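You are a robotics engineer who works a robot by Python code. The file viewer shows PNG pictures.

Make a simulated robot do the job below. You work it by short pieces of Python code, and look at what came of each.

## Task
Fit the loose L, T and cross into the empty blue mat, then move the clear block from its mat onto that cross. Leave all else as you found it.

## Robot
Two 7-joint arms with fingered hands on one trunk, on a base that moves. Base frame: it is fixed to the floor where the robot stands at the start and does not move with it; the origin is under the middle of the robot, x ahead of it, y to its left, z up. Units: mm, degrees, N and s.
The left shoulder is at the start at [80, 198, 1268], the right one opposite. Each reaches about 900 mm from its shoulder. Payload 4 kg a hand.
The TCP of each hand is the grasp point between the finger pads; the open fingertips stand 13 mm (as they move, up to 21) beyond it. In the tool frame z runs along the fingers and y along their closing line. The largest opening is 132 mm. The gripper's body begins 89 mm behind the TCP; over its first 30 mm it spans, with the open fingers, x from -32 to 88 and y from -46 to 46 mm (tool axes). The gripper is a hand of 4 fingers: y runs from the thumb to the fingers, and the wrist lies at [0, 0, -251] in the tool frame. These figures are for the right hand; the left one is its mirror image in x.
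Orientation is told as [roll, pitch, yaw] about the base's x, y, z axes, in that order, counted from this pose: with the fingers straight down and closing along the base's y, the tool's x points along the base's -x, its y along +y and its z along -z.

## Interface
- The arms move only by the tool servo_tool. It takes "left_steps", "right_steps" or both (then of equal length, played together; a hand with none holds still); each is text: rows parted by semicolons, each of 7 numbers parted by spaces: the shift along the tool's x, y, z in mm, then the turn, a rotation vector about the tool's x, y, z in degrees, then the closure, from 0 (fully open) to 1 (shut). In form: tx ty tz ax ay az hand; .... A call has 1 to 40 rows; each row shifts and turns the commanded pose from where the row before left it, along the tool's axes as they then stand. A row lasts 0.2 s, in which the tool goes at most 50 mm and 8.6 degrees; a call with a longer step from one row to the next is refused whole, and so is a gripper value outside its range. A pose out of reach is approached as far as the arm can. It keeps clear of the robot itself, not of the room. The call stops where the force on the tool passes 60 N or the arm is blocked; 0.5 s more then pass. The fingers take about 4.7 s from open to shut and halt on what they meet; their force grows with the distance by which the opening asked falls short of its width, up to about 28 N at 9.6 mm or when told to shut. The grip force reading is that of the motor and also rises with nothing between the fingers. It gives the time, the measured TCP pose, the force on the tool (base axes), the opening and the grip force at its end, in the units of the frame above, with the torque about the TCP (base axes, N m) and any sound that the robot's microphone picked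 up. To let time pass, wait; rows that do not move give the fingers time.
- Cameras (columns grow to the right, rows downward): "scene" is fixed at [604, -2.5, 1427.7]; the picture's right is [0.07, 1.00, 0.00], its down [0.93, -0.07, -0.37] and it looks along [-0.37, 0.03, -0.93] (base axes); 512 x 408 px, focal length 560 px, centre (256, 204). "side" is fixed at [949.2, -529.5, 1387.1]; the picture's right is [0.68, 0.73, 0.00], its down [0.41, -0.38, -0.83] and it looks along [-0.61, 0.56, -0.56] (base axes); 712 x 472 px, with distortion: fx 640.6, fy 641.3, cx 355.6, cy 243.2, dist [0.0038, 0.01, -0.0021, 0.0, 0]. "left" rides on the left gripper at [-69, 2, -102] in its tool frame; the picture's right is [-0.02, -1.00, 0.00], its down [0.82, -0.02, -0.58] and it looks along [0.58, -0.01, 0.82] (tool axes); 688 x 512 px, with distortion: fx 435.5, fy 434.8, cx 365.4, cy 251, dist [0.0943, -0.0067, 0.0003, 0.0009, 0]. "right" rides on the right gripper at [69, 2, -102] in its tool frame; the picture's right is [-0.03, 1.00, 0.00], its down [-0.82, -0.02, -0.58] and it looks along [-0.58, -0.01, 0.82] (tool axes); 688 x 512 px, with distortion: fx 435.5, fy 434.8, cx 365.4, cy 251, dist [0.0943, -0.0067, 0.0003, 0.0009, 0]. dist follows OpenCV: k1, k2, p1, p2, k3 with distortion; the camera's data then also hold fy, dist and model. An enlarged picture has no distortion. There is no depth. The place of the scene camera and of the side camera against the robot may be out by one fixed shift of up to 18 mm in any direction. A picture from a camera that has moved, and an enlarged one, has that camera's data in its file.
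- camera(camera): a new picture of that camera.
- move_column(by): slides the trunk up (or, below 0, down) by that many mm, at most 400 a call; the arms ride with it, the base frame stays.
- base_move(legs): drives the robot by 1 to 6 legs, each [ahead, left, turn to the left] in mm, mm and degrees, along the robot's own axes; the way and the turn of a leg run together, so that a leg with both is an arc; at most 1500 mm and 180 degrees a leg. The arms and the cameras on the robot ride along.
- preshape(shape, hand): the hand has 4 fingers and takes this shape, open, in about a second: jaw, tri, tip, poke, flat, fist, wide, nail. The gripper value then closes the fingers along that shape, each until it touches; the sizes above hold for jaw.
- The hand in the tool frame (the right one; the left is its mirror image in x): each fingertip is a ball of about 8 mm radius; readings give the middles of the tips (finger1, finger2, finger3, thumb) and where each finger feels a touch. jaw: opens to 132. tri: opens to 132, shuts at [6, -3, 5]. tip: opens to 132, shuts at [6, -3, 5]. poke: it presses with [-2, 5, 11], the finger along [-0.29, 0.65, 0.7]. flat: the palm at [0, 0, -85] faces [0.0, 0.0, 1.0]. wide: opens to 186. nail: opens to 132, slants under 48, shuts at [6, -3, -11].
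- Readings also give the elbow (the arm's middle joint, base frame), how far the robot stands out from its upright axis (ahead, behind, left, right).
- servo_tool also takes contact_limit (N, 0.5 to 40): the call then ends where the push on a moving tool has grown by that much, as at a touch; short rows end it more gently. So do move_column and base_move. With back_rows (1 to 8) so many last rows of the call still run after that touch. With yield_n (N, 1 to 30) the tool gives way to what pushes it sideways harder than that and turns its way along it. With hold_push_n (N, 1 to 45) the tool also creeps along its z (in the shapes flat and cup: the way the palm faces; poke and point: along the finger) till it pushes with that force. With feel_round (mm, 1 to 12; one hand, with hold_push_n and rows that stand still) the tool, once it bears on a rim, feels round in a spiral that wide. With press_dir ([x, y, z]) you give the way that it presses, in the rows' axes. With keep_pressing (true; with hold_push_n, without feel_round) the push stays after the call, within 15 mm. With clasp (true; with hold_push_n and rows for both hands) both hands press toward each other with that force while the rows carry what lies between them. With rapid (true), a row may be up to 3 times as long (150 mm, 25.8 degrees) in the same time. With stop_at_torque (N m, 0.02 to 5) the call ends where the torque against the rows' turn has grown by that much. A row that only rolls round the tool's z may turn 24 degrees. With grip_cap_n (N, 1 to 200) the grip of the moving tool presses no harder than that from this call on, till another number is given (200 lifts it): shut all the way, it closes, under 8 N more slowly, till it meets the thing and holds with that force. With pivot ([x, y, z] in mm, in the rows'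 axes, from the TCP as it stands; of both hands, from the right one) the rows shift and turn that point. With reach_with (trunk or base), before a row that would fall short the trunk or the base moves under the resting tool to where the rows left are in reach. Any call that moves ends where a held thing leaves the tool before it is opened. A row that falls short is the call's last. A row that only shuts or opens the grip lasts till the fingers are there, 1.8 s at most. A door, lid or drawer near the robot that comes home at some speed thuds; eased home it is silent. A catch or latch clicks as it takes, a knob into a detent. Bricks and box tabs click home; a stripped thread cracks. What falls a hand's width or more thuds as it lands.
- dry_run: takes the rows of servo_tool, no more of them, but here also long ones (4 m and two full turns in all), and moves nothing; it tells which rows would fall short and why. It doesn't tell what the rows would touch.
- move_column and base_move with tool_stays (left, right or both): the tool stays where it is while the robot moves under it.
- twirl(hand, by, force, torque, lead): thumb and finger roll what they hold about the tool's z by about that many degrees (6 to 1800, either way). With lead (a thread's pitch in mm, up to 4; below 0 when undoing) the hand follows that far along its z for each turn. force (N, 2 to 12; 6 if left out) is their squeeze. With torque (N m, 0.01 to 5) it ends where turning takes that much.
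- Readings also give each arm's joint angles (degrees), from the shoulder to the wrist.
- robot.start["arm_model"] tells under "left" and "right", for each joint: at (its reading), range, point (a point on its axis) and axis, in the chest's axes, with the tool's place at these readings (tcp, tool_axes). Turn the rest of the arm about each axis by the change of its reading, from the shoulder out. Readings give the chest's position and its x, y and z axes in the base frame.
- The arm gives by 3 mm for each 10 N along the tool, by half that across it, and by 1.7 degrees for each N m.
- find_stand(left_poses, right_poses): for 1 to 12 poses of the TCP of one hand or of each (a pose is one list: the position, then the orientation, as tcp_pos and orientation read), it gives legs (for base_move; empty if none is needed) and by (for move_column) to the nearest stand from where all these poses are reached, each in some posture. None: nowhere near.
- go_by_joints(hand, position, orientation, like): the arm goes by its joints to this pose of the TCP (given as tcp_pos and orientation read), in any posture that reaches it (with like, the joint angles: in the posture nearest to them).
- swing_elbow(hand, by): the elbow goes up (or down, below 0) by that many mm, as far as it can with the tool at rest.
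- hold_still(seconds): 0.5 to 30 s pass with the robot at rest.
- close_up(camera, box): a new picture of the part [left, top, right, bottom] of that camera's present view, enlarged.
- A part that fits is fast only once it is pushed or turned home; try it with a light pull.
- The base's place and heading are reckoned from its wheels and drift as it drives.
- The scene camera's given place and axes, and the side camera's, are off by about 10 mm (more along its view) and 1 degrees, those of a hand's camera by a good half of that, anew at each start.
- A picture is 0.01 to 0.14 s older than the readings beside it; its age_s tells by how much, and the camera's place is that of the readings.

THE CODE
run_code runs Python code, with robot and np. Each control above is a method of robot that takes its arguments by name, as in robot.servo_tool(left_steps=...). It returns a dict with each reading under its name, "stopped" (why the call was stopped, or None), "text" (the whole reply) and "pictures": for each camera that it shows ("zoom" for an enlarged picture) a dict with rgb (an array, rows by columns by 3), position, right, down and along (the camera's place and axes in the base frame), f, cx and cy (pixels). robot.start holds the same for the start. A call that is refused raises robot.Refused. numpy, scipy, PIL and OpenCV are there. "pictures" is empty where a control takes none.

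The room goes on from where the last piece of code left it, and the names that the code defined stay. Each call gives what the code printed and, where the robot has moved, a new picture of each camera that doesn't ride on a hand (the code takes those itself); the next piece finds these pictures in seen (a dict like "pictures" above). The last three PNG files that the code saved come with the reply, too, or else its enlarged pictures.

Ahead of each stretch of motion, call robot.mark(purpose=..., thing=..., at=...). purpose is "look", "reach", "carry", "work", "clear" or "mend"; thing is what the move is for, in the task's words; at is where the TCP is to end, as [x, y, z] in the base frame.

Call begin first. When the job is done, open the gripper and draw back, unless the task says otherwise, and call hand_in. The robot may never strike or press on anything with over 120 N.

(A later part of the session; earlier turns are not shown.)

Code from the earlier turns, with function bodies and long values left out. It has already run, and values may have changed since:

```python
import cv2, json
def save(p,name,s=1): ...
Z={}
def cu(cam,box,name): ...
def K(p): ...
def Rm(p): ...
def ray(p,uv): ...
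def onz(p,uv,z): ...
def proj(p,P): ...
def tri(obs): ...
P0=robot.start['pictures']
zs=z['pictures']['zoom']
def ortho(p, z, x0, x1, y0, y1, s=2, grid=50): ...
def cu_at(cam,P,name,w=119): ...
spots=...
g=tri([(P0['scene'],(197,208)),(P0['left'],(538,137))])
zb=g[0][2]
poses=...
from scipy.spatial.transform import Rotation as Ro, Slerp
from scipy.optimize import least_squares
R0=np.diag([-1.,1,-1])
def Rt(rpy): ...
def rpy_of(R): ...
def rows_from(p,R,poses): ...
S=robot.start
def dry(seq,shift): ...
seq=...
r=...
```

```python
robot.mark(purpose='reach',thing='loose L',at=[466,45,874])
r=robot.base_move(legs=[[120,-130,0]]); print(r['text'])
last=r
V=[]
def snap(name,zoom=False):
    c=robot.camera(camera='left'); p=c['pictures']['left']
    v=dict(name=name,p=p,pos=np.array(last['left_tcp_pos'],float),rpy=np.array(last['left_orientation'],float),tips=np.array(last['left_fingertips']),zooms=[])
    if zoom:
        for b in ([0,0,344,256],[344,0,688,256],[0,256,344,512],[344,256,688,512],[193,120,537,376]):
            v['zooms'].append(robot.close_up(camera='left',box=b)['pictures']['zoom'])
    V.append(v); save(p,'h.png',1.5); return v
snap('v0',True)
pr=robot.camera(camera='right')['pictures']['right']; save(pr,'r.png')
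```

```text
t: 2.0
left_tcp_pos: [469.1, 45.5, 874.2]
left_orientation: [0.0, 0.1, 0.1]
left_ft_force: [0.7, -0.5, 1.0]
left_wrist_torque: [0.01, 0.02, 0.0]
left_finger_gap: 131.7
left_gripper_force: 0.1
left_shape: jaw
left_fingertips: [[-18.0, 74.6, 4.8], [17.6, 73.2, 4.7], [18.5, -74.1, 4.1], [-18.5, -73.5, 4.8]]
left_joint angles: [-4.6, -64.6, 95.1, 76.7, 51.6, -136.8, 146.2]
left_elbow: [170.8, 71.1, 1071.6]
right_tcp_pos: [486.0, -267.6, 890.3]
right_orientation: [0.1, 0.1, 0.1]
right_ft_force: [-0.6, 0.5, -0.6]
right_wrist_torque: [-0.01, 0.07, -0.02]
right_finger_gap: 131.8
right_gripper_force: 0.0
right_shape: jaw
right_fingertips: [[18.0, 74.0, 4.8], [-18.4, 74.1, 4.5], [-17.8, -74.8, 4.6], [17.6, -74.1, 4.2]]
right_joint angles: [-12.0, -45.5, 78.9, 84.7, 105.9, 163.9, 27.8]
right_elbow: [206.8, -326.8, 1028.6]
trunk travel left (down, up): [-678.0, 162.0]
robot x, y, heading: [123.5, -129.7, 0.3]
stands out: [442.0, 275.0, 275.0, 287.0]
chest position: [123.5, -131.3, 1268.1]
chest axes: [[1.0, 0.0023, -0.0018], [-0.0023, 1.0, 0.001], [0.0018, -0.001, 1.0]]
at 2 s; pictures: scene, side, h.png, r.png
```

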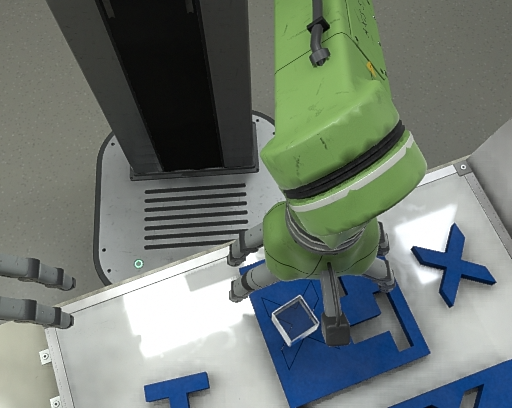

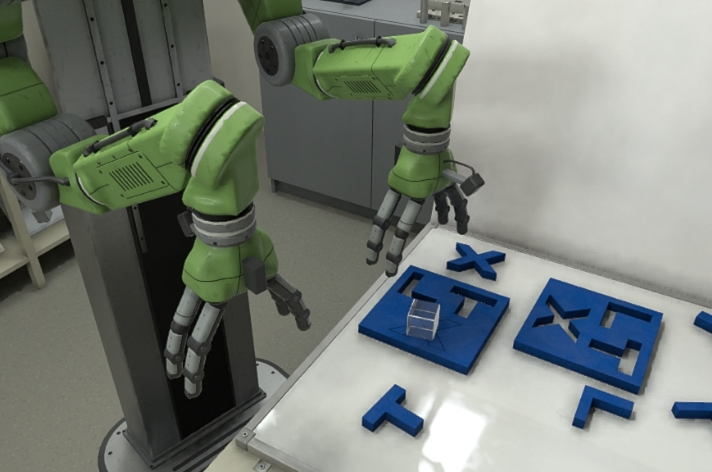

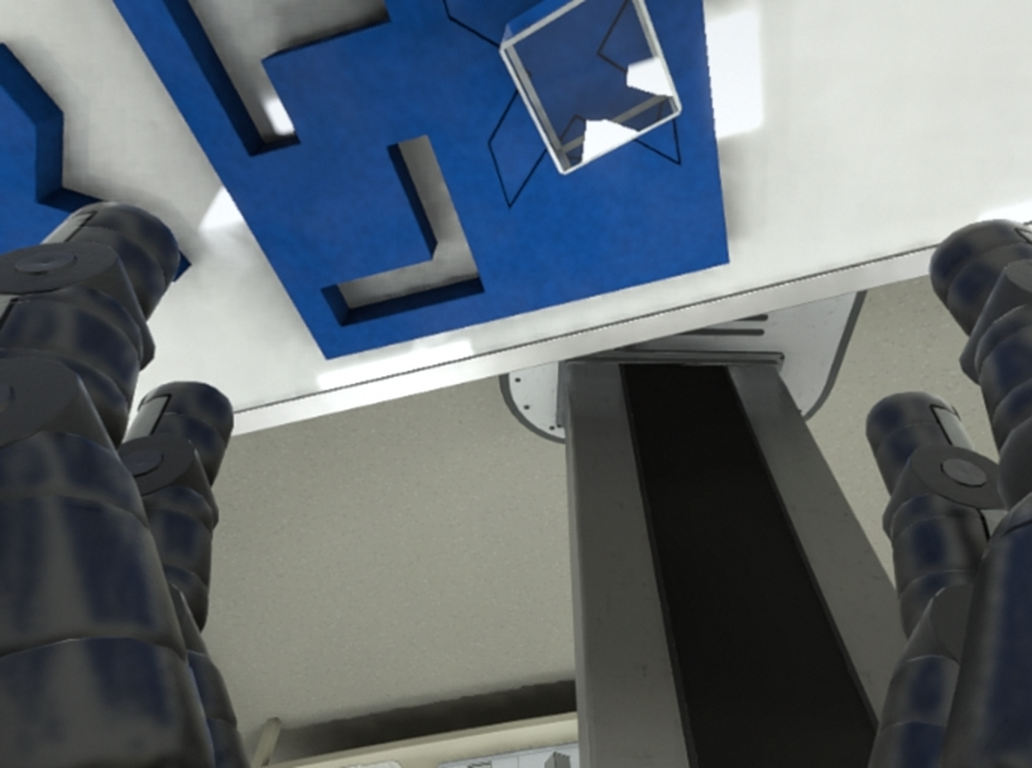

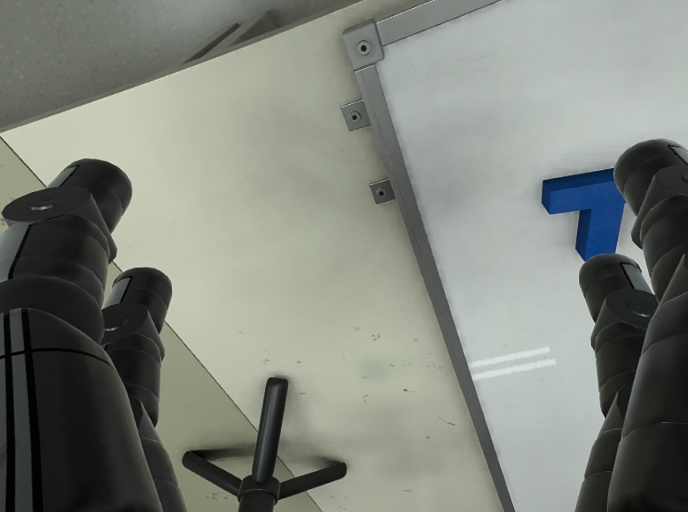

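```python
from scipy.interpolate import CubicSpline
def g_of(gap): return float(np.clip(1-gap/132.,0,1))
state=dict(g=0.0)
def show(r):
    print('stopped:',r['stopped'],'t',r['t'],'pos',r['left_tcp_pos'],'rpy',r['left_orientation'],'F',r['left_ft_force'],'gap',r['left_finger_gap'],'gf',r['left_gripper_force'])
    print('  tips',r['left_fingertips'],'J',r['left_joint angles'],'chest',r['chest position'])
    for l in r['text'].split('\n'):
        if not l.startswith(('t:','left_tcp','left_ori','left_ft_force:','left_wrist','left_finger_gap','left_gripper','left_shape','left_fingertips','left_joint','left_elbow','right_','trunk','robot x','stands','chest')): print('  >',l)
def path(pts,n,blend=25):
    # polyline with rounded corners, eased at both ends
    pts=[np.array(p,float) for p in pts]; dense=[pts[0]]
    for i in range(1,len(pts)-1):
        a,b,c=pts[i-1],pts[i],pts[i+1]; la,lc=np.linalg.norm(a-b),np.linalg.norm(c-b)
        A=b+(a-b)/la*min(blend,la/2); C=b+(c-b)/lc*min(blend*1.5,lc/2)
        for t in np.linspace(0,1,12): dense.append((1-t)**2*A+2*t*(1-t)*b+t*t*C)
    dense.append(pts[-1]); dense=np.array(dense)
    s=np.r_[0,np.cumsum(np.linalg.norm(np.diff(dense,axis=0),axis=1)+1e-9)]
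    u=np.arange(1,n+1)/n; e=0.35*u+0.65*(1-np.cos(np.pi*u))/2
    return np.stack([np.interp(e*s[-1],s,dense[:,k]) for k in range(3)],1),e
def plan(pts,rpy,n,gap=None,g=None,turn=(0,1),blend=25,gfrom=0):
    p=np.array(last['left_tcp_pos'],float); r0=np.array(last['left_orientation'],float); R=Rt(r0)
    rpy=np.array(rpy,float); r0[2]=state.get('yaw',0)+((r0[2]-state.get('yaw',0)+180)%360-180)
    P,e=path([p]+list(pts),n,blend)
    g1=state['g'] if gap is None and g is None else (g if g is not None else g_of(gap))
    u=np.arange(1,n+1)/n; w=np.clip((u-turn[0])/(turn[1]-turn[0]),0,1); w=0.6*w+0.4*(1-np.cos(np.pi*w))/2
    poses=[(P[i],Rt(r0+(rpy-r0)*w[i]),g1 if i>=gfrom else state['g']) for i in range(n)]
    return rows_from(p,R,poses),g1
def go(pts,rpy,n,gap=None,g=None,turn=(0,1),blend=25,gfrom=0,**kw):
    global last
    rows,g1=plan(pts,rpy,n,gap,g,turn,blend,gfrom)
    last=robot.servo_tool(left_steps=rows,**kw); state['g']=g1; state['yaw']=rpy[2]; show(last); return last
robot.mark(purpose='reach',thing='loose L',at=[745,128,820])
go([[660,104,862],[745,128,820]],[0,0,17],12,gap=70,blend=60)
snap('v1',True)
```

```text
stopped: None t 5.6 pos [744.1, 128.8, 822.5] rpy [0.0, -0.1, 17.0] F [-0.3, -0.9, 0.0] gap 70.4 gf 0.1
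  tips [[-17.7, 41.6, 4.5], [17.6, 42.2, 4.9], [17.8, -41.8, 4.7], [-17.9, -43.4, 6.0]] J [6.3, 23.6, 48.2, 21.6, 37.7, -114.1, 138.2] chest [123.7, -129.1, 1264.9]
  > left joints allow a turn about the tool's z of: [320.0, -40.0]
at 6 s; pictures: scene, side, h.png
```

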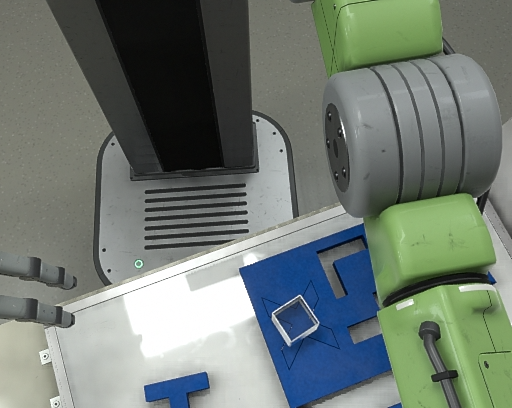

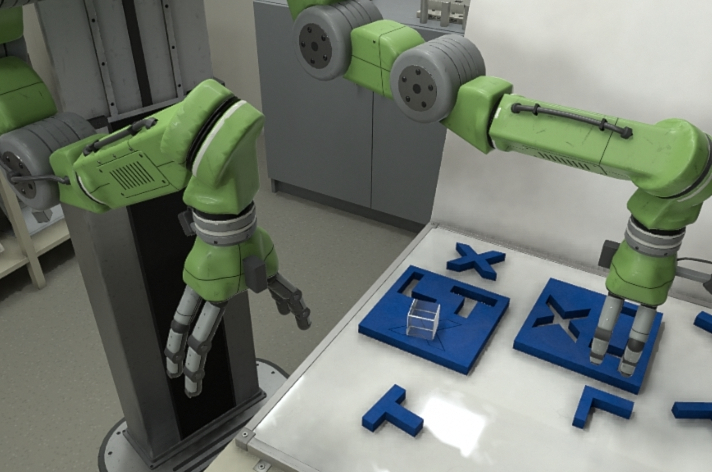

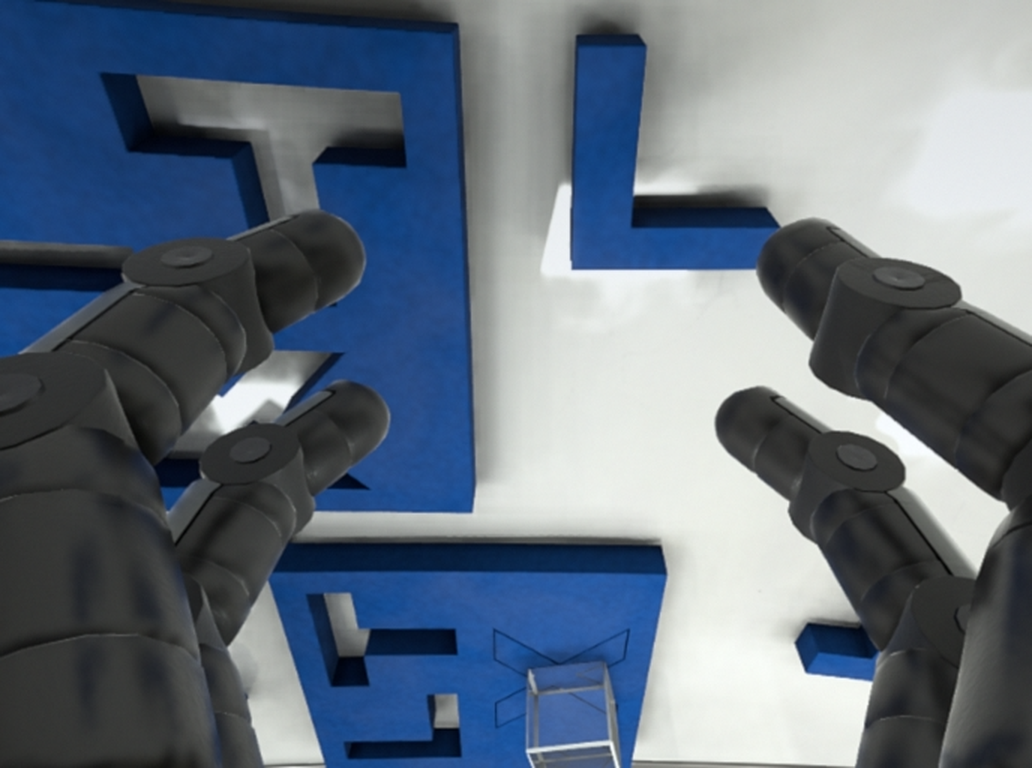

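```python
names=list(spots.keys())
def tile(n,pts):
    i=names.index(n); x,y=spots[n]; pts=np.array(pts,float)-[455*(i%3),455*(i//3)]
    return np.c_[x+65-(pts[:,1]+.5)/3.5,y+65-(pts[:,0]+.5)/3.5]
G={}
G['Lp']=tile('Lp',[(67,128),(130,107),(180,273),(336,223),(351,271),(135,341)])
G['Lh']=tile('Lh',[(544,120),(609,101),(657,268),(815,223),(830,277),(608,341)])
G['Tp']=tile('Tp',[(165,573),(236,561),(260,723),(355,710),(363,773),(104,814),(95,750),(188,735)])
G['Th']=tile('Th',[(536,627),(793,553),(811,619),(721,646),(764,805),(691,826),(647,667),(554,694)])
G['ThA']=tile('ThA',[(1004,566),(1070,546),(1097,637),(1255,589),(1277,663),(1119,712),(1146,803),(1080,823)])
G['Xp']=tile('Xp',[(50,1059),(197,1107),(262,968),(297,1041),(254,1143),(357,1176),(388,1252),(243,1210),(179,1351),(145,1277),(186,1173),(82,1135)])
G['Xh']=tile('Xh',[(491,1062),(578,1037),(667,1088),(713,996),(801,970),(734,1112),(868,1195),(782,1220),(688,1168),(637,1263),(548,1288),(623,1143)])
G['LhA']=tile('LhA',[(1010,293),(1177,241),(1131,86),(1184,70),(1249,291),(1030,358)])
G['matB']=onz(Z['s_mat'],[(622,158),(538,428),(79,256),(212,27)],730)[:,:2]
G['matA']=onz(zs,[(326,148),(247,277),(41,197),(139,85)],730)[:,:2]
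print(G['matB'],G['matA'])
side0=P0['side']; scene0=P0['scene']
# nominal hand-eye
p=V[1]['p']; Rv=Rt(V[1]['rpy'])
for v in V:
    Rv=Rt(v['rpy']); print(Rv.T@(v['p']['position']-v['pos']),(Rv.T@Rm(v['p'])).round(4).tolist())
```

```text
[[709.67 351.95]
 [760.64 177.14]
 [587.1  128.74]
 [536.77 302.95]] [[524.   205.32]
 [575.79  34.  ]
 [403.47 -18.29]
 [351.18 154.53]]
[ -68.93    1.78 -101.82] [[-0.0259, 0.815, 0.5789], [-0.9997, -0.0213, -0.0147], [0.0004, -0.5791, 0.8153]]
[ -70.59    0.12 -100.18] [[-0.0239, 0.8146, 0.5795], [-0.9997, -0.0189, -0.0146], [-0.0009, -0.5797, 0.8148]]
at 6 s; pictures: none, as the robot has not moved
```

```python
for v in V:
    for q in [v['p']]+v['zooms']: print(v['name'],q['position'],np.array(q['along']).tolist(),q['age_s'],q['f'],q['cx'],q['cy'])
for i in range(3):
    c=robot.camera(camera='left'); q=c['pictures']['left']; print(q['position'],q['along'].tolist(),q['right'].tolist(),c.keys())
Rv=Rt(S['left_orientation']); print(Rv.T@(P0['left']['position']-S['left_tcp_pos']),(Rv.T@Rm(P0['left'])).round(4).tolist())
Rv=Rt(S['right_orientation']); print(Rv.T@(P0['right']['position']-S['right_tcp_pos']),(Rv.T@Rm(P0['right'])).round(4).tolist())
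print(robot.dry_run(left_steps='0 0 0 0 0 0 %.3f'%state['g'])['text'])
print(np.abs(q['rgb'].astype(float)-V[1]['p']['rgb']).mean(), cv2.phaseCorrelate(q['rgb'][:140,:,0].astype(np.float32),V[1]['p']['rgb'][:140,:,0].astype(np.float32)))
```

```text
v0 [538.2  47.4 975.9] [-0.5803, -0.0157, -0.8143] 0.025 435.5 365.4 251.0
v0 [538.2  47.4 975.9] [-0.5803, -0.0157, -0.8143] 0.025 889.9 711.0 499.3
v0 [538.2  47.4 975.9] [-0.5803, -0.0157, -0.8143] 0.025 889.9 51.2 499.3
v0 [538.2  47.4 975.9] [-0.5803, -0.0157, -0.8143] 0.025 892.5 713.1 -9.7
v0 [538.2  47.4 975.9] [-0.5803, -0.0157, -0.8143] 0.025 892.8 50.2 -9.8
v0 [538.2  47.4 975.9] [-0.5803, -0.0157, -0.8143] 0.025 872.4 345.0 260.7
v1 [811.4 149.5 922.8] [-0.5486, -0.1829, -0.8158] 0.045 435.5 365.4 251.0
v1 [811.4 149.5 922.8] [-0.5486, -0.1829, -0.8158] 0.045 889.9 711.0 499.3
v1 [811.4 149.5 922.8] [-0.5486, -0.1829, -0.8158] 0.045 889.9 51.2 499.3
v1 [811.4 149.5 922.8] [-0.5486, -0.1829, -0.8158] 0.045 892.5 713.1 -9.7
v1 [811.4 149.5 922.8] [-0.5486, -0.1829, -0.8158] 0.045 892.8 50.2 -9.8
v1 [811.4 149.5 922.8] [-0.5486, -0.1829, -0.8158] 0.045 872.4 345.0 260.7
[811.4 149.5 922.8] [-0.5486, -0.1829, -0.8158] [0.3151, -0.9491, 0.001] dict_keys(['stopped', 'text', 'taken', 'pictures'])
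[811.4 149.5 922.8] [-0.5486, -0.1829, -0.8158] [0.3151, -0.9491, 0.001] dict_keys(['stopped', 'text', 'taken', 'pictures'])
[811.4 149.5 922.8] [-0.5486, -0.1829, -0.8158] [0.3151, -0.9491, 0.001] dict_keys(['stopped', 'text', 'taken', 'pictures'])
[ -69.6     3.32 -101.71] [[-0.0261, 0.8158, 0.5778], [-0.9997, -0.0234, -0.0122], [0.0035, -0.5779, 0.8161]]
[  70.2    3.  -101.1] [[-0.026, -0.816, -0.5775], [0.9997, -0.021, -0.0153], [0.0003, -0.5777, 0.8162]]
every row is in reach
left fingertips at the last pose, as now bent (base frame): [[748.0, 174.0, 816.0], [714.0, 164.0, 816.0], [738.0, 83.0, 816.0], [773.0, 92.0, 815.0]]
7.314266707546027 ((0.009153941779118213, 0.0011974203248001913), 0.993130001830466)
at 6 s; pictures: scene, side
```

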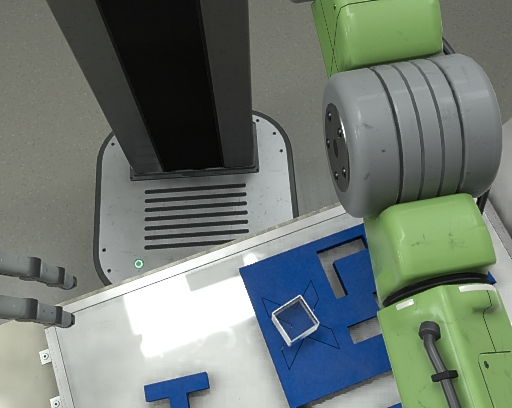

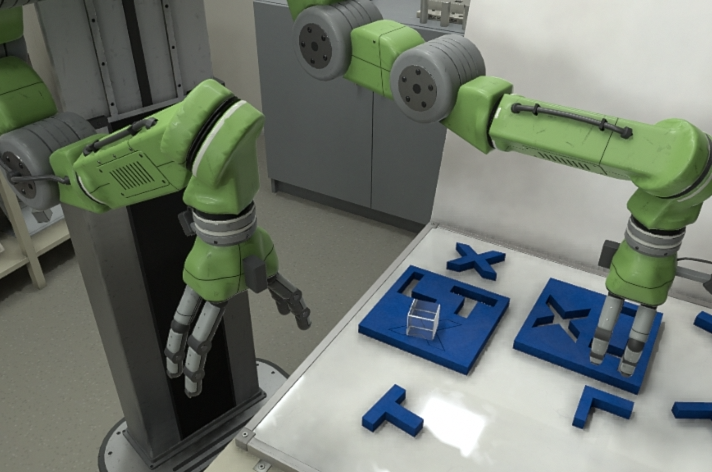

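```python
from scipy.ndimage import map_coordinates, gaussian_filter1d, gaussian_filter
Rn=np.array([[-0.0255, 0.8152, 0.5786], [-0.9997, -0.0212, -0.0142], [0.0007, -0.5788, 0.8155]]); u_,_,vt_=np.linalg.svd(Rn); Rn=u_@vt_
tn=np.array([-69.3,2,-101.7])
def withpose(p,R,t):
    q=dict(p); q['position']=np.array(t,float); q['right'],q['down'],q['along']=R[:,0],R[:,1],R[:,2]; return q
def HE(x): return Ro.from_rotvec(x[3:6],degrees=True).as_matrix()@Rn, tn+x[:3]
def circ(c,t,r,n=72):
    d=(c-t); D=np.linalg.norm(d); d/=D; a=np.cross(d,[1,0,0]); a/=np.linalg.norm(a); b=np.cross(d,a)
    th=np.linspace(0,2*np.pi,n,endpoint=False); N=np.outer(np.cos(th),a)+np.outer(np.sin(th),b)
    return c+N*r*D/np.sqrt(D*D-r*r),N
ims=[]
for v in V:
    q=withpose(v['p'],Rn,tn); im=cv2.resize((255*(v['p']['rgb']/255.)**.6).astype(np.uint8),None,fx=2,fy=2,interpolation=cv2.INTER_CUBIC)
    for c in v['tips']:
        for uv in proj(q,circ(c,tn,8)[0]): cv2.circle(im,(int(uv[0]*2+1),int(uv[1]*2+1)),1,(255,0,0),-1)
    ims.append(im[220:700])
save(np.vstack(ims),'t.png')
```

```text
at 6 s; pictures: t.png
```

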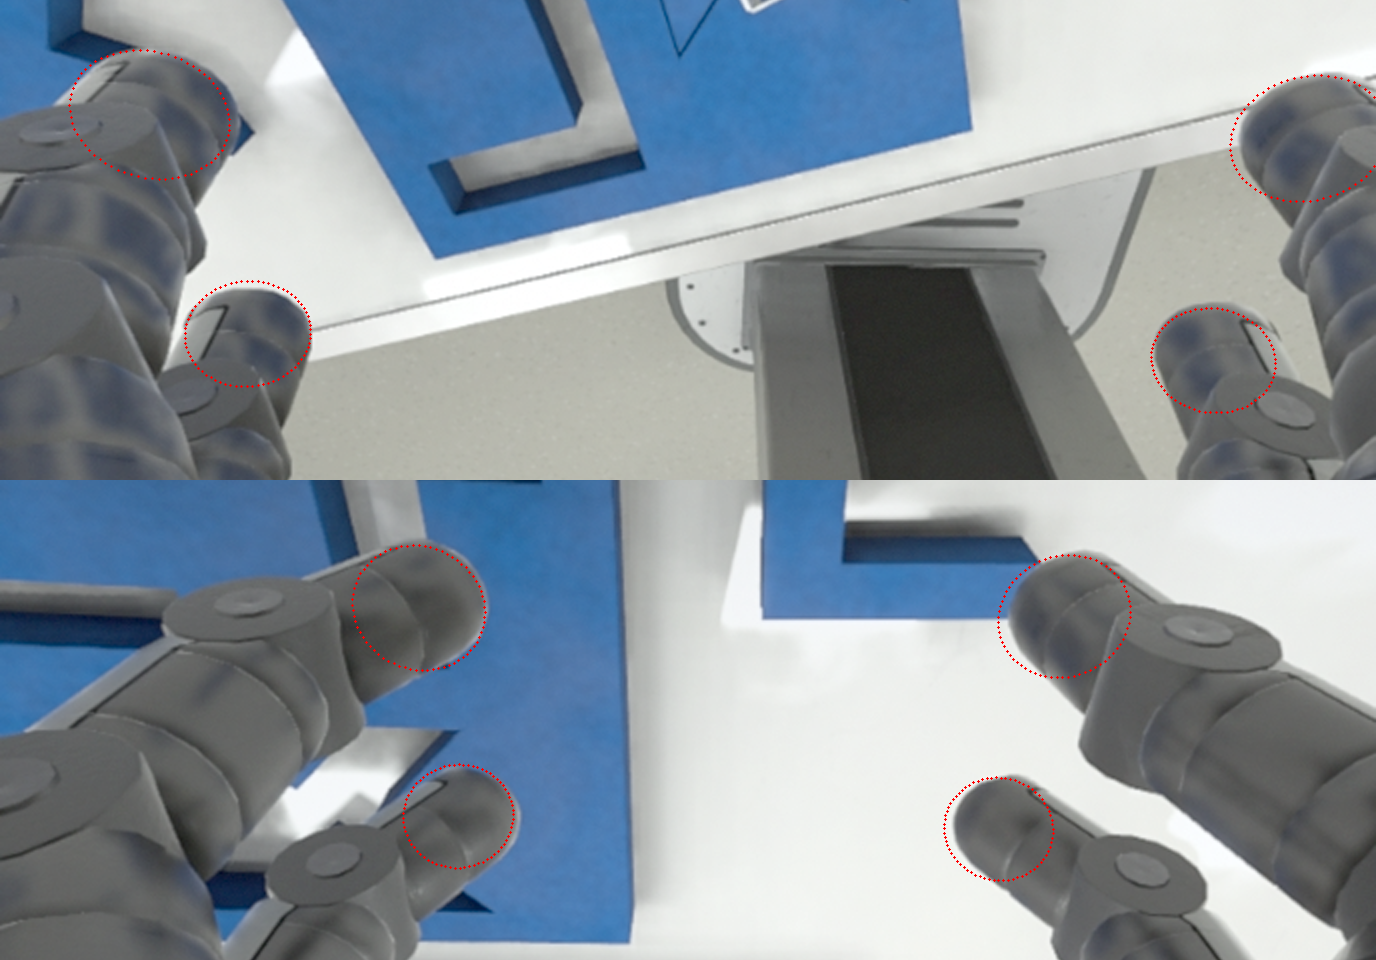

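```python
def tcp_of(v):
    # TCP pose from the picture's camera pose, averaged with the reading
    Rc=Rm(v['p']); R=Rc@Rn.T; return R, np.array(v['p']['position'])-R@tn
def s15(u,v): return ((u+.5)/1.5-.5,(v+.5)/1.5-.5)
pts_obs=[]  # (view key, picture, uv, obj, idx)
for o,i,uv in [('matB',1,(453,35)),('matB',2,(473,512)),('Th',0,(100,73)),('Th',1,(402,93)),('Th',2,(405,165)),('Th',3,(313,163)),('Th',6,(230,157)),('Th',7,(128,151)),('Lp',0,(577,43)),('Lp',1,(646,44)),('Lp',2,(632,226)),('Lp',5,(572,268)),('matA',1,(666,574)),('matA',0,(272,572)),('ThA',0,(307,593)),('ThA',1,(352,593)),('ThA',7,(332,686)),('ThA',6,(369,685)),('ThA',4,(457,654)),('ThA',3,(456,629)),('Xh',6,(370,489)),('Xh',4,(344,352))]:
    pts_obs.append(('v1',V[1]['p'],s15(*uv),o,i))
for o,i,uv in [('matA',3,(328,359)),('matA',2,(729,263)),('LhA',0,(321,288)),('LhA',5,(340,325)),('LhA',4,(484,291)),('LhA',3,(427,135)),('LhA',2,(387,145)),('LhA',1,(433,259)),('ThA',7,(250,155)),('ThA',6,(300,143)),('ThA',5,(262,60))]:
    pts_obs.append(('v0',V[0]['p'],s15(*uv),o,i))
for o,i,uv in [('matA',2,(17,156)),('matA',3,(251,70)),('matA',0,(364,308)),('LhA',5,(241,93)),('LhA',4,(157,124)),('ThA',7,(285,189)),('ThA',0,(333,295)),('ThA',3,(224,291))]:
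    pts_obs.append(('scene',Z['c_all'],uv,o,i))
for o,i,uv in [('Tp',4,(70,293)),('Tp',5,(388,221)),('Tp',6,(402,304)),('Tp',3,(81,377))]: pts_obs.append(('scene',Z['c_T'],uv,o,i))
for o,i,uv in [('Xp',8,(278,30)),('Xp',0,(450,275)),('Xp',6,(110,124)),('Xp',2,(273,371))]: pts_obs.append(('scene',Z['c_X'],uv,o,i))
G0={k:v.copy() for k,v in G.items()}
for o in G:
    for i,q in enumerate(G0[o]): pts_obs.append(('side',zs,proj(zs,[*q,730])[0],o,i))
# fingertip outline points
def tip_pts(v):
    out=[]; q=withpose(v['p'],Rn,tn); img=v['p']['rgb'].astype(float)
    for k,c in enumerate(v['tips']):
        Pc,N=circ(c,tn,8,72); cc=proj(q,c)[0]
        want=np.array([0,-np.sign(c[1])*0.8,0.6])
        for P_,n in zip(Pc,N):
            if n@want<0.55: continue
            uv=proj(q,P_)[0]; d=(uv-cc)/np.linalg.norm(uv-cc); ts=np.arange(-9,9.01,.25)
            xy=uv+ts[:,None]*d; prof=np.stack([map_coordinates(img[...,j],[xy[:,1],xy[:,0]],order=1) for j in range(3)],1)
            gm=np.linalg.norm(gaussian_filter1d(prof,3,axis=0,order=1),axis=1); j=gm.argmax()
            if gm[j]>3 and 2<j<len(ts)-3: out.append((k,xy[j]))
    return out
for v in V: v['tp']=tip_pts(v)
def nrm(p,uv):
    d=np.array(p.get('dist',np.zeros(5)),float)
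    n=cv2.undistortPointsIter(np.array(uv,float).reshape(-1,1,2),K(p),d,None,None,(3,30,1e-9)).reshape(-1,2) if hasattr(cv2,'undistortPointsIter') else cv2.undistortPoints(np.array(uv,float).reshape(-1,1,2),K(p),d).reshape(-1,2)
    r=np.c_[n,np.ones(len(n))]; return r/np.linalg.norm(r,axis=1,keepdims=True)
class Par:
    def __init__(s): s.d={}
    def pack(s,keys): return np.concatenate([np.ravel(s.d[k]) for k in keys])
    def un(s,x,keys):
        d=dict(s.d); i=0
        for k in keys:
            n=np.size(s.d[k]); d[k]=x[i:i+n].reshape(np.shape(s.d[k])); i+=n
        return d
PR=Par(); PR.d=dict(he=np.zeros(6),side=np.zeros(6),scene=np.zeros(6),zt=np.array([730.]),th=np.array([15.5]),rt=np.array([8.]),**{k:v.copy() for k,v in G.items()})
VD={}
def addview(v):
    VD[v['name']]=v; PR.d[v['name']]=np.zeros(6); v['R0'],v['t0']=tcp_of(v)
for v in V: addview(v)
FIX={'side':(Rm(side0),np.array(side0['position'])),'scene':(Rm(scene0),np.array(scene0['position']))}
def tcp_pose(d,key):
    v=VD[key]; x=d[key]; return Ro.from_rotvec(x[3:],degrees=True).as_matrix()@v['R0'], v['t0']+x[:3]
def campose(d,key):
    if key in FIX:
        x=d[key]; return Ro.from_rotvec(x[3:],degrees=True).as_matrix()@FIX[key][0], FIX[key][1]+x[:3]
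    R,t=tcp_pose(d,key); Rh,th=HE(d['he']); return R@Rh, t+R@th
def tips_model(v):
    t=v['tips']; return np.c_[np.sign(t[:,0])*18,np.sign(t[:,1])*np.abs(t[:,1]).mean(),np.full(4,5.0)]
for v in V: v['tr']=nrm(v['p'],[a[1] for a in v['tp']]); v['tk']=np.array([a[0] for a in v['tp']])
def priors(d):
    out=[d['he'][:3]/4,d['he'][3:]/.6,d['side'][:3]/15,d['side'][3:]/1,d['scene'][:3]/15,d['scene'][3:]/1,(d['rt']-8)/.5]
    Rh,th=HE(d['he'])
    for k,v in VD.items():
        out+= [d[k][:3]/.6,d[k][3:]/.08]
        if v.get('tr') is not None:
            c=tips_model(v)[v['tk']]-th; r=v['tr']@Rh.T
            out.append((np.linalg.norm(np.cross(c,r),axis=1)-d['rt'][0])/.6)
    return np.concatenate(out)
po=[(k,nrm(p,uv)[0],o,i) for k,p,uv,o,i in pts_obs]
keys=['he','side','scene','zt','rt']+list(G)+list(VD)
def res(x):
    d=PR.un(x,keys); C={k:campose(d,k) for k in ['side','scene']+list(VD)}; out=[]
    for k,r,o,i in po:
        R,t=C[k]; q=R.T@(np.r_[d[o][i],d['zt']]-t); out.append((q[:2]/q[2]-r[:2]/r[2])*(1500 if k in FIX else 500))
    return np.r_[np.concatenate(out),priors(d)]
so=least_squares(res,PR.pack(keys),loss='soft_l1',f_scale=2); PR.d=PR.un(so.x,keys)
sd=np.sqrt(np.diag(np.linalg.inv(so.jac.T@so.jac))); SD=PR.un(sd,keys)
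for k in ['he','side','scene','zt','rt','v0','v1','Lp']: print(k,PR.d[k],SD[k])
print(np.sqrt(np.mean(so.fun**2)))
```

```text
he [ 0.1   2.72  0.28  0.76 -0.01 -0.05] [0.36 0.48 0.46 0.16 0.18 0.11]
side [ 9.14 -8.97 -0.62 -0.11 -0.4  -0.17] [3.24 3.45 3.13 0.17 0.15 0.17]
scene [ 8.08 -6.5  -7.39 -1.06 -0.07  0.31] [7.1  6.63 2.71 0.52 0.58 0.18]
zt [729.86] [1.11]
rt [7.84] [0.14]
v0 [ 0.13 -0.42 -0.21 -0.01 -0.01  0.02] [0.59 0.57 0.56 0.08 0.08 0.08]
v1 [-0.15  0.45  0.22  0.02  0.03 -0.07] [0.59 0.57 0.56 0.08 0.08 0.08]
Lp [[785.17 133.36]
 [790.6  116.01]
 [743.7  100.31]
 [757.58  56.52]
 [743.95  52.22]
 [724.54 113.17]] [[0.67 0.7 ]
 [0.67 0.71]
 [0.65 0.71]
 [0.83 1.06]
 [0.84 1.06]
 [0.65 0.7 ]]
0.4907263372499775
at 6 s; pictures: none, as the robot has not moved
```

```python
HOLES={'Lh','Th','Xh','LhA','ThA'}
def area(P): return .5*np.sum(P[:,0]*np.roll(P[:,1],-1)-P[:,1]*np.roll(P[:,0],-1))
def isblue(c): return (c[...,2]>1.55*c[...,0]+6)
def isboard(c): return (c.min(-1)>75)&(c[...,2]<1.3*c[...,0])
def find_edge(q,A,B,rng,step=2.5,mode='any',others=None,margin=1.5):
    L=np.linalg.norm(B-A); n=max(2,int((L-2*margin)/step)); n=min(n,24); s=np.linspace(margin/L,1-margin/L,n)
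    Pp=A+s[:,None]*(B-A); qq=(Pp-q['position'])@Rm(q)
    uv=proj(q,Pp); tg=proj(q,Pp+(B-A)/L*.5)-uv; tg/=np.linalg.norm(tg,axis=1,keepdims=True); nn=np.c_[-tg[:,1],tg[:,0]]
    H,W=q['rgb'].shape[:2]; pxmm=q['f']/np.maximum(qq[:,2].mean(),30); r=max(2.5,rng*pxmm)
    ok=(qq[:,2]>30)&(np.hypot(qq[:,0],qq[:,1])<1.2*qq[:,2])&(uv[:,0]>r+5)&(uv[:,0]<W-r-6)&(uv[:,1]>r+5)&(uv[:,1]<H-r-6)
    if others is not None:
        dd=np.abs(((proj(q,Pp+others)-uv)*nn).sum(1)); ok&=dd>max(4,r*1.1)
    if not ok.any(): return np.zeros((0,2))
    uv,tg,nn=uv[ok],tg[ok],nn[ok]; ts=np.arange(-r-4,r+4.01,.25)
    prof=0
    for a in (-2,-1,0,1,2):
        xy=(uv[:,None]+ts[None,:,None]*nn[:,None]+a*tg[:,None]).astype(np.float32)
        prof=prof+cv2.remap(q['F'],xy[...,0],xy[...,1],cv2.INTER_LINEAR)/5
    gm=np.linalg.norm(gaussian_filter1d(prof,3,axis=1,order=1),axis=2); out=[]
    for i in range(len(uv)):
        j=16+gm[i,16:-16].argmax()
        if j<=16 or j>=len(ts)-17 or gm[i,j]<1.0: continue
        a,b=prof[i,j-14],prof[i,j+14]
        bb=isblue(a)&isblue(b); bw=(isblue(a)&isboard(b))|(isblue(b)&isboard(a))
        if not (bw or (bb and mode=='any')): continue
        den=gm[i,j-1]-2*gm[i,j]+gm[i,j+1]; t=ts[j]+(.125*(gm[i,j-1]-gm[i,j+1])/den if den<0 else 0)
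        out.append(uv[i]+t*nn[i])
    return np.array(out).reshape(-1,2)
def prep(p):
    if 'F' not in p: p['F']=p['rgb'].astype(np.float32)
    return p
IM={'side':[(Z[k],list(G)) for k in Z if k.startswith('s_') or k.startswith('s0_mat')],
    'scene':[(Z[k],list(G)) for k in ('c_all','c_T','c_X')]}
for v in V: IM[v['name']]=[(p,list(G)) for p in v['zooms'][:4]]
def measure(d,rng,only=None):
    E=[]
    for key,lst in IM.items():
        if only and key not in only: continue
        R,t=campose(d,key)
        for p,objs in lst:
            q=withpose(prep(p),R,t)
            for o in objs:
                P=d[o]; sg=np.sign(area(P))*(-1 if o in HOLES else 1)
                for i in range(len(P)):
                    j=(i+1)%len(P); e=P[j]-P[i]; nout=sg*np.array([e[1],-e[0]])
                    facing=nout@(t[:2]-P[i])>0
                    for lev in ((0,1) if facing and o not in HOLES else (0,)):
                        zz=d['zt'][0]-lev*d['th'][0]
                        uv=find_edge(q,np.r_[P[i],zz],np.r_[P[j],zz],rng,mode='any' if lev==0 else 'bw',others=np.array([0,0,d['th'][0]*(2*lev-1)]) if facing else None)
                        if len(uv)>=3: E.append((key,o,i,j,lev,nrm(p,uv),p['f'],p,uv))
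    return E
def edge_res(d,E,C):
    out=[]
    for key,o,i,j,lev,r,f,_,_ in E:
        R,t=C[key]; zz=d['zt'][0]-lev*d['th'][0]; a=d[o][i]; b=d[o][j]
        A=(a[0]-t[0],a[1]-t[1],zz-t[2]); B=(b[0]-t[0],b[1]-t[1],zz-t[2])
        n=np.array([A[1]*B[2]-A[2]*B[1],A[2]*B[0]-A[0]*B[2],A[0]*B[1]-A[1]*B[0]]); n=n@R/np.sqrt(n@n)
        out.append(r@n*f/0.5*min(1,np.sqrt(3/len(r))))
    return np.concatenate(out)
def gn(fun,x,it=4,c=1.0):
    for _ in range(it):
        r=fun(x); J=np.stack([(fun(x+1e-4*e)-r)/1e-4 for e in np.eye(len(x))],1); dx=np.zeros(len(x))
        for _ in range(8):
            rr=r+J@dx; w=1/(1+(rr/c)**2); w[getattr(fun,'n0',len(r)):]=1/np.sqrt(1+(rr[getattr(fun,'n0',len(r)):]/2.5)**2)
            Hh=J.T@(J*w[:,None])+1e-6*np.eye(len(x)); dx=-np.linalg.solve(Hh,J.T@(w*r))
        x=x+dx
    return x,np.sqrt(np.diag(np.linalg.inv(Hh))),fun(x)
def BA(rngs=(1.5,0.8)):
    global E,SD
    keys=['he','side','scene','zt','th','rt']+list(G)+list(VD)
    for rng in rngs:
        E=measure(PR.d,rng); d0=dict(PR.d)
        def f(x):
            d=PR.un(x,keys); C={k:campose(d,k) for k in IM}; e=edge_res(d,E,C); f.n0=len(e)
            return np.concatenate([e,priors(d)]+[(d[o]-d0[o]).ravel()/2 for o in G])
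        x,sd,r=gn(f,PR.pack(keys),2); PR.d=PR.un(x,keys); SD=PR.un(sd,keys); print(len(E),f.n0,'med',np.median(np.abs(r[:f.n0])))
    for k in ['he','side','scene','zt','th','rt']+list(VD): print(k,PR.d[k],SD[k])
import time; t_=time.time(); BA((1.5,1.0,0.7)); print(time.time()-t_)
def desc(o):
    P=PR.d[o]; e=np.roll(P,-1,0)-P; print(o,'len',np.linalg.norm(e,axis=1),'ang',np.degrees(np.arctan2(e[:,1],e[:,0])))
for o in G: desc(o)
print(PR.d['Lp'])
```

```text
419 4817 med 0.09532055339798119
433 4978 med 0.09222273797423314
433 4984 med 0.09277887538480663
he [ 0.07  2.1   0.26  0.54 -0.    0.04] [0.22 0.19 0.36 0.06 0.07 0.06]
side [10.42 -6.9  -0.96 -0.17 -0.28 -0.13] [1.02 1.02 0.95 0.03 0.03 0.06]
scene [ 7.16 -8.36 -7.28 -0.84 -0.16  0.35] [1.73 1.2  0.88 0.09 0.14 0.06]
zt [730.57] [0.61]
th [16.39] [0.04]
rt [7.84] [0.13]
v0 [ 0.18 -0.68 -0.01  0.   -0.03 -0.01] [0.33 0.3  0.44 0.06 0.07 0.06]
v1 [-0.15  0.2   0.02  0.05  0.07 -0.03] [0.35 0.28 0.44 0.06 0.07 0.05]
6.5101587772369385
Lp len [18.03 49.91 46.15 14.19 64.1  64.02] ang [ -71.73 -162.04  -72.03 -162.02  107.98   18.03]
Lh len [19.24 49.67 46.39 16.03 65.52 65.65] ang [ -73.88 -164.07  -73.94 -164.79  106.04   15.86]
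Tp len [20.56 46.51 27.2  18.54 74.63 18.51 27.07 46.68] ang [ -81.88 -171.48  -81.24 -171.39   98.68    8.46  -81.28    8.82]
Th len [75.97 20.02 26.9  46.83 21.79 46.73 26.92 20.13] ang [ -73.93 -164.11  106.02 -164.14  105.91   16.26  106.27   15.98]
ThA len [19.97 26.87 46.69 22.17 46.61 26.97 19.9  76.07] ang [ -73.3  -163.42  -73.3  -163.73  106.75 -163.41  106.76   16.61]
Xp len [43.99 43.48 23.76 30.17 30.14 23.58 43.25 44.05 23.62 30.89 30.97 23.6 ] ang [-108.76  -24.62 -156.16  156.84 -108.7  -156.19   72.47  156.48   24.    -21.68   69.55   23.86]
Xh len [25.68 29.49 28.98 25.94 44.52 45.12 25.74 30.36 30.48 26.12 45.69 43.97] ang [ -73.86 -120.33  -26.66  -73.73  154.56 -121.46  105.92   60.36  151.47  106.27  -26.63   57.49]
LhA len [49.67 46.05 16.05 65.77 65.46 19.53] ang [ -73.2    16.81  -73.21 -163.4   106.63   16.87]
matB len [179.22 179.14 179.39 179.41] ang [ -74.02 -163.97  106.07   15.97]
matA len [179.2  179.2  179.39 179.14] ang [ -73.29 -163.28  106.69   16.66]
[[784.84 133.2 ]
 [790.49 116.08]
 [743.01 100.68]
 [757.25  56.79]
 [743.76  52.41]
 [723.97 113.38]]
at 6 s; pictures: none, as the robot has not moved
```

```python
cur={}
def setcur(key):
    R,t=tcp_pose(PR.d,key); cur['p']=t.copy(); r=rpy_of(R); r[2]=state.get('yaw',0)+((r[2]-state.get('yaw',0)+180)%360-180); cur['r']=r; print('TCP by vision',t,r)
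def plan(pts,rpy,n,gap=None,g=None,turn=(0,1),blend=25,gfrom=0):
    p=cur['p']; r0=cur['r']; R=Rt(r0); rpy=np.array(rpy,float)
    P,e=path([p]+list(pts),n,blend)
    g1=state['g'] if gap is None and g is None else (g if g is not None else g_of(gap))
    u=np.arange(1,n+1)/n; w=np.clip((u-turn[0])/(turn[1]-turn[0]),0,1); w=0.6*w+0.4*(1-np.cos(np.pi*w))/2
    poses=[(P[i],Rt(r0+(rpy-r0)*w[i]),g1 if i>=gfrom else state['g']) for i in range(n)]
    return rows_from(p,R,poses),g1
def go(pts,rpy,n,gap=None,g=None,turn=(0,1),blend=25,gfrom=0,**kw):
    global last
    rows,g1=plan(pts,rpy,n,gap,g,turn,blend,gfrom)
    last=robot.servo_tool(left_steps=rows,**kw); state['g']=g1; state['yaw']=rpy[2]; show(last)
    cur['p']=np.array(pts[-1],float); cur['r']=np.array(rpy,float)
    if last['stopped']: cur['p']=np.array(last['left_tcp_pos'],float)
    return last
static=list(G)
def locate(name,tips=True,objs=None):
    v=snap(name,True); addview(v); v['tr']=None
    if tips:
        v['tp']=tip_pts(v)
        if len(v['tp'])>5: v['tr']=nrm(v['p'],[a[1] for a in v['tp']]); v['tk']=np.array([a[0] for a in v['tp']])
    IM[name]=[(p,list(objs or static)) for p in v['zooms'][:4]]
    for rng in (2.5,1.5,.7):
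        E=measure(PR.d,rng,[name])
        def f(x):
            d=PR.un(x,[name]); e=edge_res(d,E,{name:campose(d,name)}); f.n0=len(e); return np.r_[e,x[:3]/1,x[3:]/.15]
        x,sd,r=gn(f,PR.d[name].copy(),3,c=rng*2); PR.d[name]=x
    print('edges',len(E),'med',np.median(np.abs(r[:f.n0])).round(2),'corr',x,'sd',sd,'cmd',cur.get('p'),cur.get('r')); setcur(name); return v
setcur('v1')
P=PR.d['Lp']; a=np.radians(18.0); Lg=(P[0]+P[1])/2-20.5*np.array([np.cos(a),np.sin(a)]); print(Lg)
robot.mark(purpose='reach',thing='loose L',at=[*Lg,732])
go([[*Lg,785],[*Lg,752]],[0,0,18],7,gap=32)
locate('v2');
```

```text
TCP by vision [745.64 127.49 821.08] [-0.02  0.01 16.88]
[768.17 118.3 ]
stopped: None t 7.3 pos [766.1, 117.7, 751.0] rpy [-0.2, 0.2, 18.0] F [-0.5, 0.0, -0.4] gap 31.6 gf 0.0
  tips [[-18.8, 23.0, 5.1], [18.2, 23.5, 5.0], [18.6, -22.8, 4.8], [-18.4, -24.1, 5.8]] J [5.1, 38.4, 25.1, 17.1, 29.5, -96.6, 132.0] chest [123.8, -129.1, 1264.9]
  > left joints allow a turn about the tool's z of: [300.0, -40.0]
edges 12 med 0.17 corr [ 0.2   0.05  0.63 -0.02  0.05  0.07] sd [0.09 0.06 0.18 0.05 0.05 0.03] cmd [768.17 118.3  752.  ] [ 0.  0. 18.]
TCP by vision [767.01 117.44 751.26] [-0.15  0.24 17.92]
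at 7 s; pictures: scene, side, h.png
```

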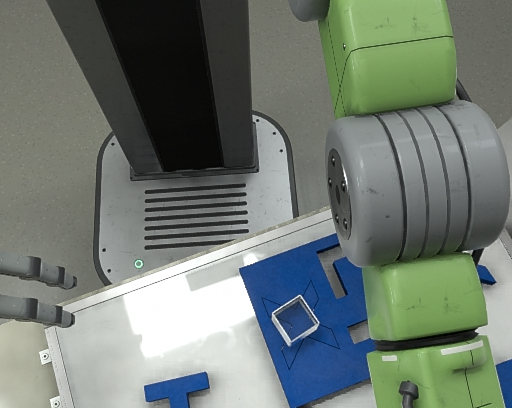

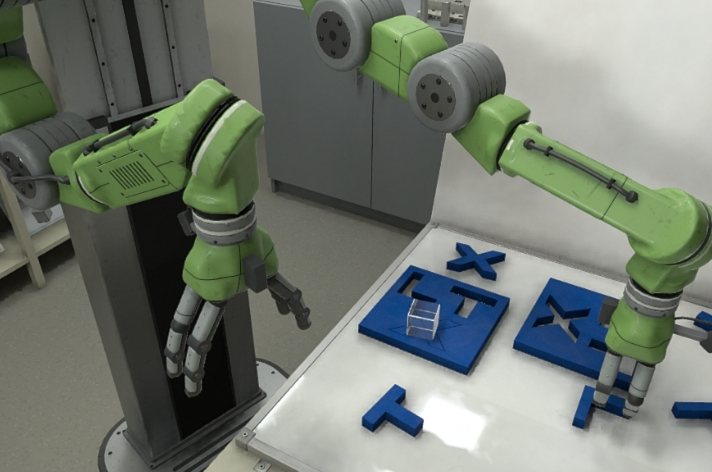

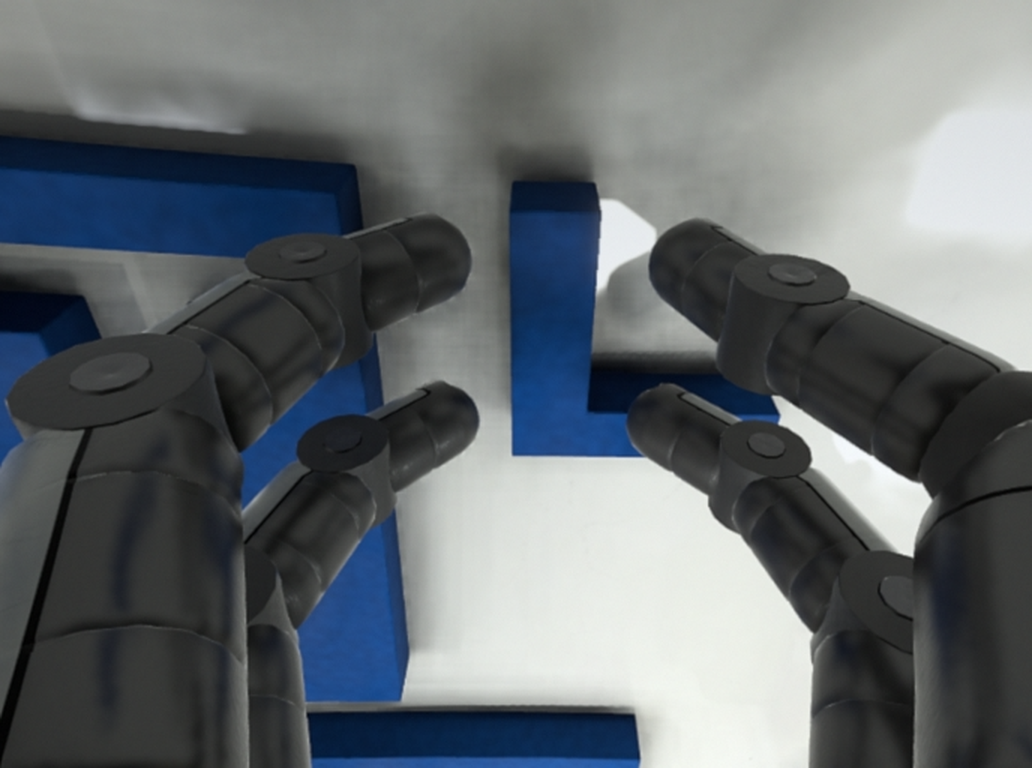

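```python
def isboard(c): return (c.min(-1)>62)&(c[...,2]<1.3*c[...,0])
BA((0.7,)); setcur('v2')
P=PR.d['Lp']; Lg=(P[0]+P[1])/2-20.7*np.array([np.cos(a),np.sin(a)]); ZT=PR.d['zt'][0]; print(Lg,ZT)
go([[*Lg,ZT+1.3]],[0,0,18],5,contact_limit=6)
if not last['stopped']: locate('v3')
cu_at('side',(*(Lg-[15,-12]),740),'tmp'); save(Z['tmp'],'s.png')
```

```text
457 5314 med 0.0960871233957537
he [0.02 2.19 0.04 0.55 0.01 0.01] [0.17 0.16 0.26 0.05 0.06 0.06]
side [10.67 -6.66 -1.39 -0.16 -0.26 -0.12] [0.94 0.93 0.86 0.03 0.03 0.06]
scene [ 7.98 -8.29 -7.41 -0.83 -0.09  0.36] [1.67 1.17 0.8  0.09 0.13 0.06]
zt [730.61] [0.48]
th [16.39] [0.04]
rt [7.73] [0.08]
v0 [ 0.21 -0.61 -0.23  0.01 -0.03 -0.02] [0.31 0.29 0.38 0.06 0.07 0.05]
v1 [-0.19  0.19 -0.17  0.08  0.05 -0.06] [0.29 0.25 0.37 0.05 0.06 0.05]
v2 [ 0.16  0.05  0.42 -0.01  0.03  0.03] [0.32 0.26 0.38 0.06 0.06 0.05]
TCP by vision [766.98 117.45 751.06] [-0.15  0.22 17.88]
[767.96 118.24] 730.6078275272951
stopped: None t 8.6 pos [768.2, 119.7, 733.2] rpy [0.1, -0.3, 18.4] F [0.4, 0.1, 0.1] gap 31.6 gf 0.2
  tips [[-18.8, 23.0, 5.1], [18.2, 23.5, 5.0], [18.6, -22.8, 4.8], [-18.4, -24.1, 5.8]] J [5.1, 41.6, 19.1, 16.5, 27.0, -91.8, 130.6] chest [124.0, -129.1, 1264.9]
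  > left joints allow a turn about the tool's z of: [300.0, -40.0]
edges 10 med 0.15 corr [ 0.07  1.19 -0.4   0.09  0.04 -0.15] sd [0.1  0.05 0.17 0.06 0.11 0.03] cmd [767.96 118.24 731.91] [ 0.  0. 18.]
TCP by vision [768.38 119.5  732.1 ] [ 0.2  -0.32 18.32]
at 9 s; pictures: scene, side, h.png, s.png
```

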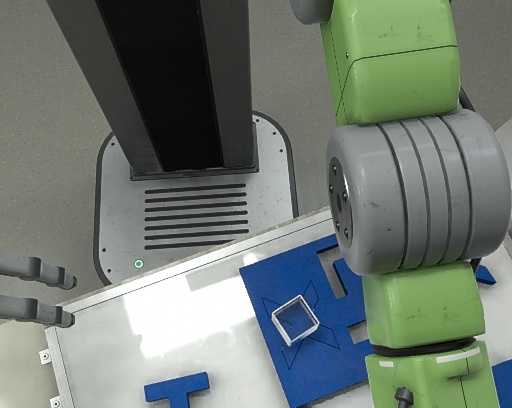

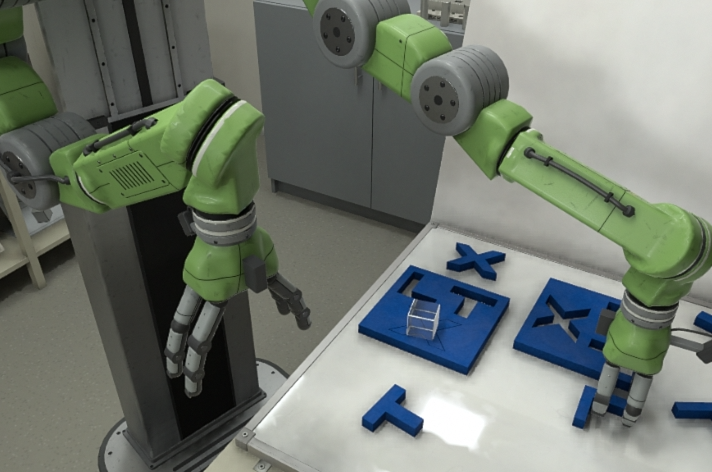

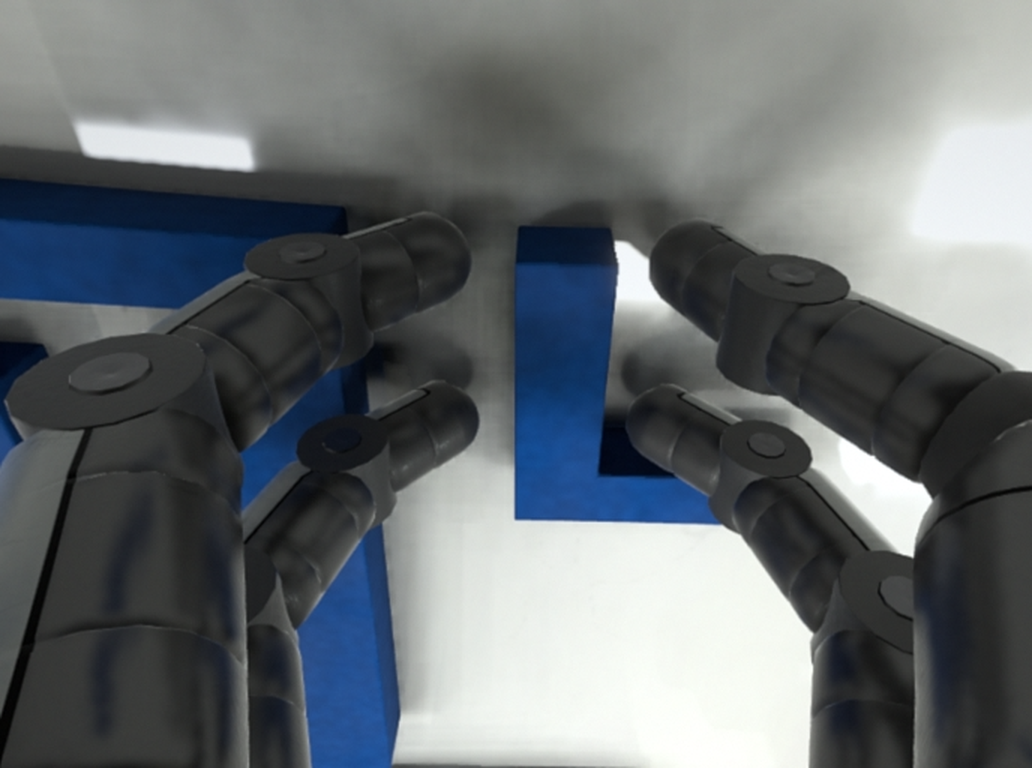

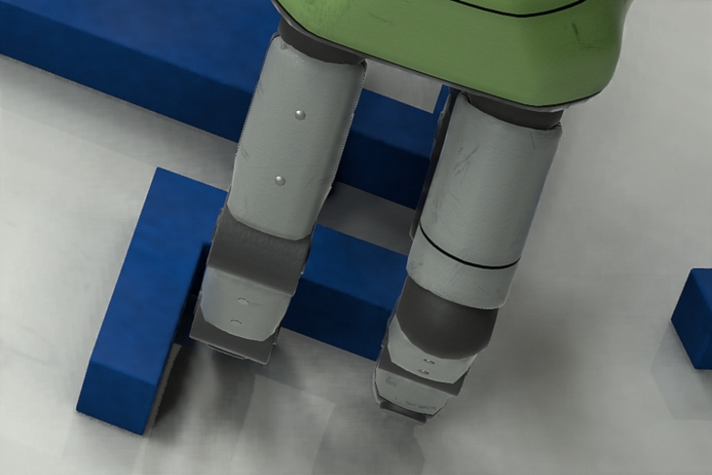

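```python
def grip(g,n=1,**kw):
    global last
    last=robot.servo_tool(left_steps='; '.join(['0 0 0 0 0 0 %.4f'%g]*n),**kw); state['g']=g; show(last)
grip(1.0,1,grip_cap_n=12)
static.remove('Lp')
v=locate('v4',tips=False)
```

```text
stopped: None t 10.1 pos [768.3, 119.6, 733.4] rpy [0.2, -0.3, 18.4] F [0.4, -0.6, -0.5] gap 15.0 gf 12.2
  tips [[-18.8, 14.4, 5.7], [18.3, 14.1, 5.0], [18.2, -13.7, 5.0], [-17.9, -13.9, 4.8]] J [5.1, 41.5, 19.3, 16.6, 27.0, -91.8, 130.6] chest [123.9, -129.1, 1264.9]
  > left_mean force: [-0.05, -0.01, 0.14]
  > left_touch: [[-18.2, 8.7, 5.3], [19.6, 9.6, 5.1], [17.7, -8.3, 5.2], [-18.8, -10.5, 5.1]]
  > left joints allow a turn about the tool's z of: [300.0, -40.0]
edges 5 med 0.27 corr [ 0.3   1.17 -0.04  0.01  0.08 -0.11] sd [0.12 0.16 0.3  0.12 0.14 0.07] cmd [768.38 119.5  732.1 ] [ 0.2  -0.32 18.32]
TCP by vision [768.73 119.38 732.68] [ 0.11 -0.33 18.35]
at 10 s; pictures: scene, side, h.png
```

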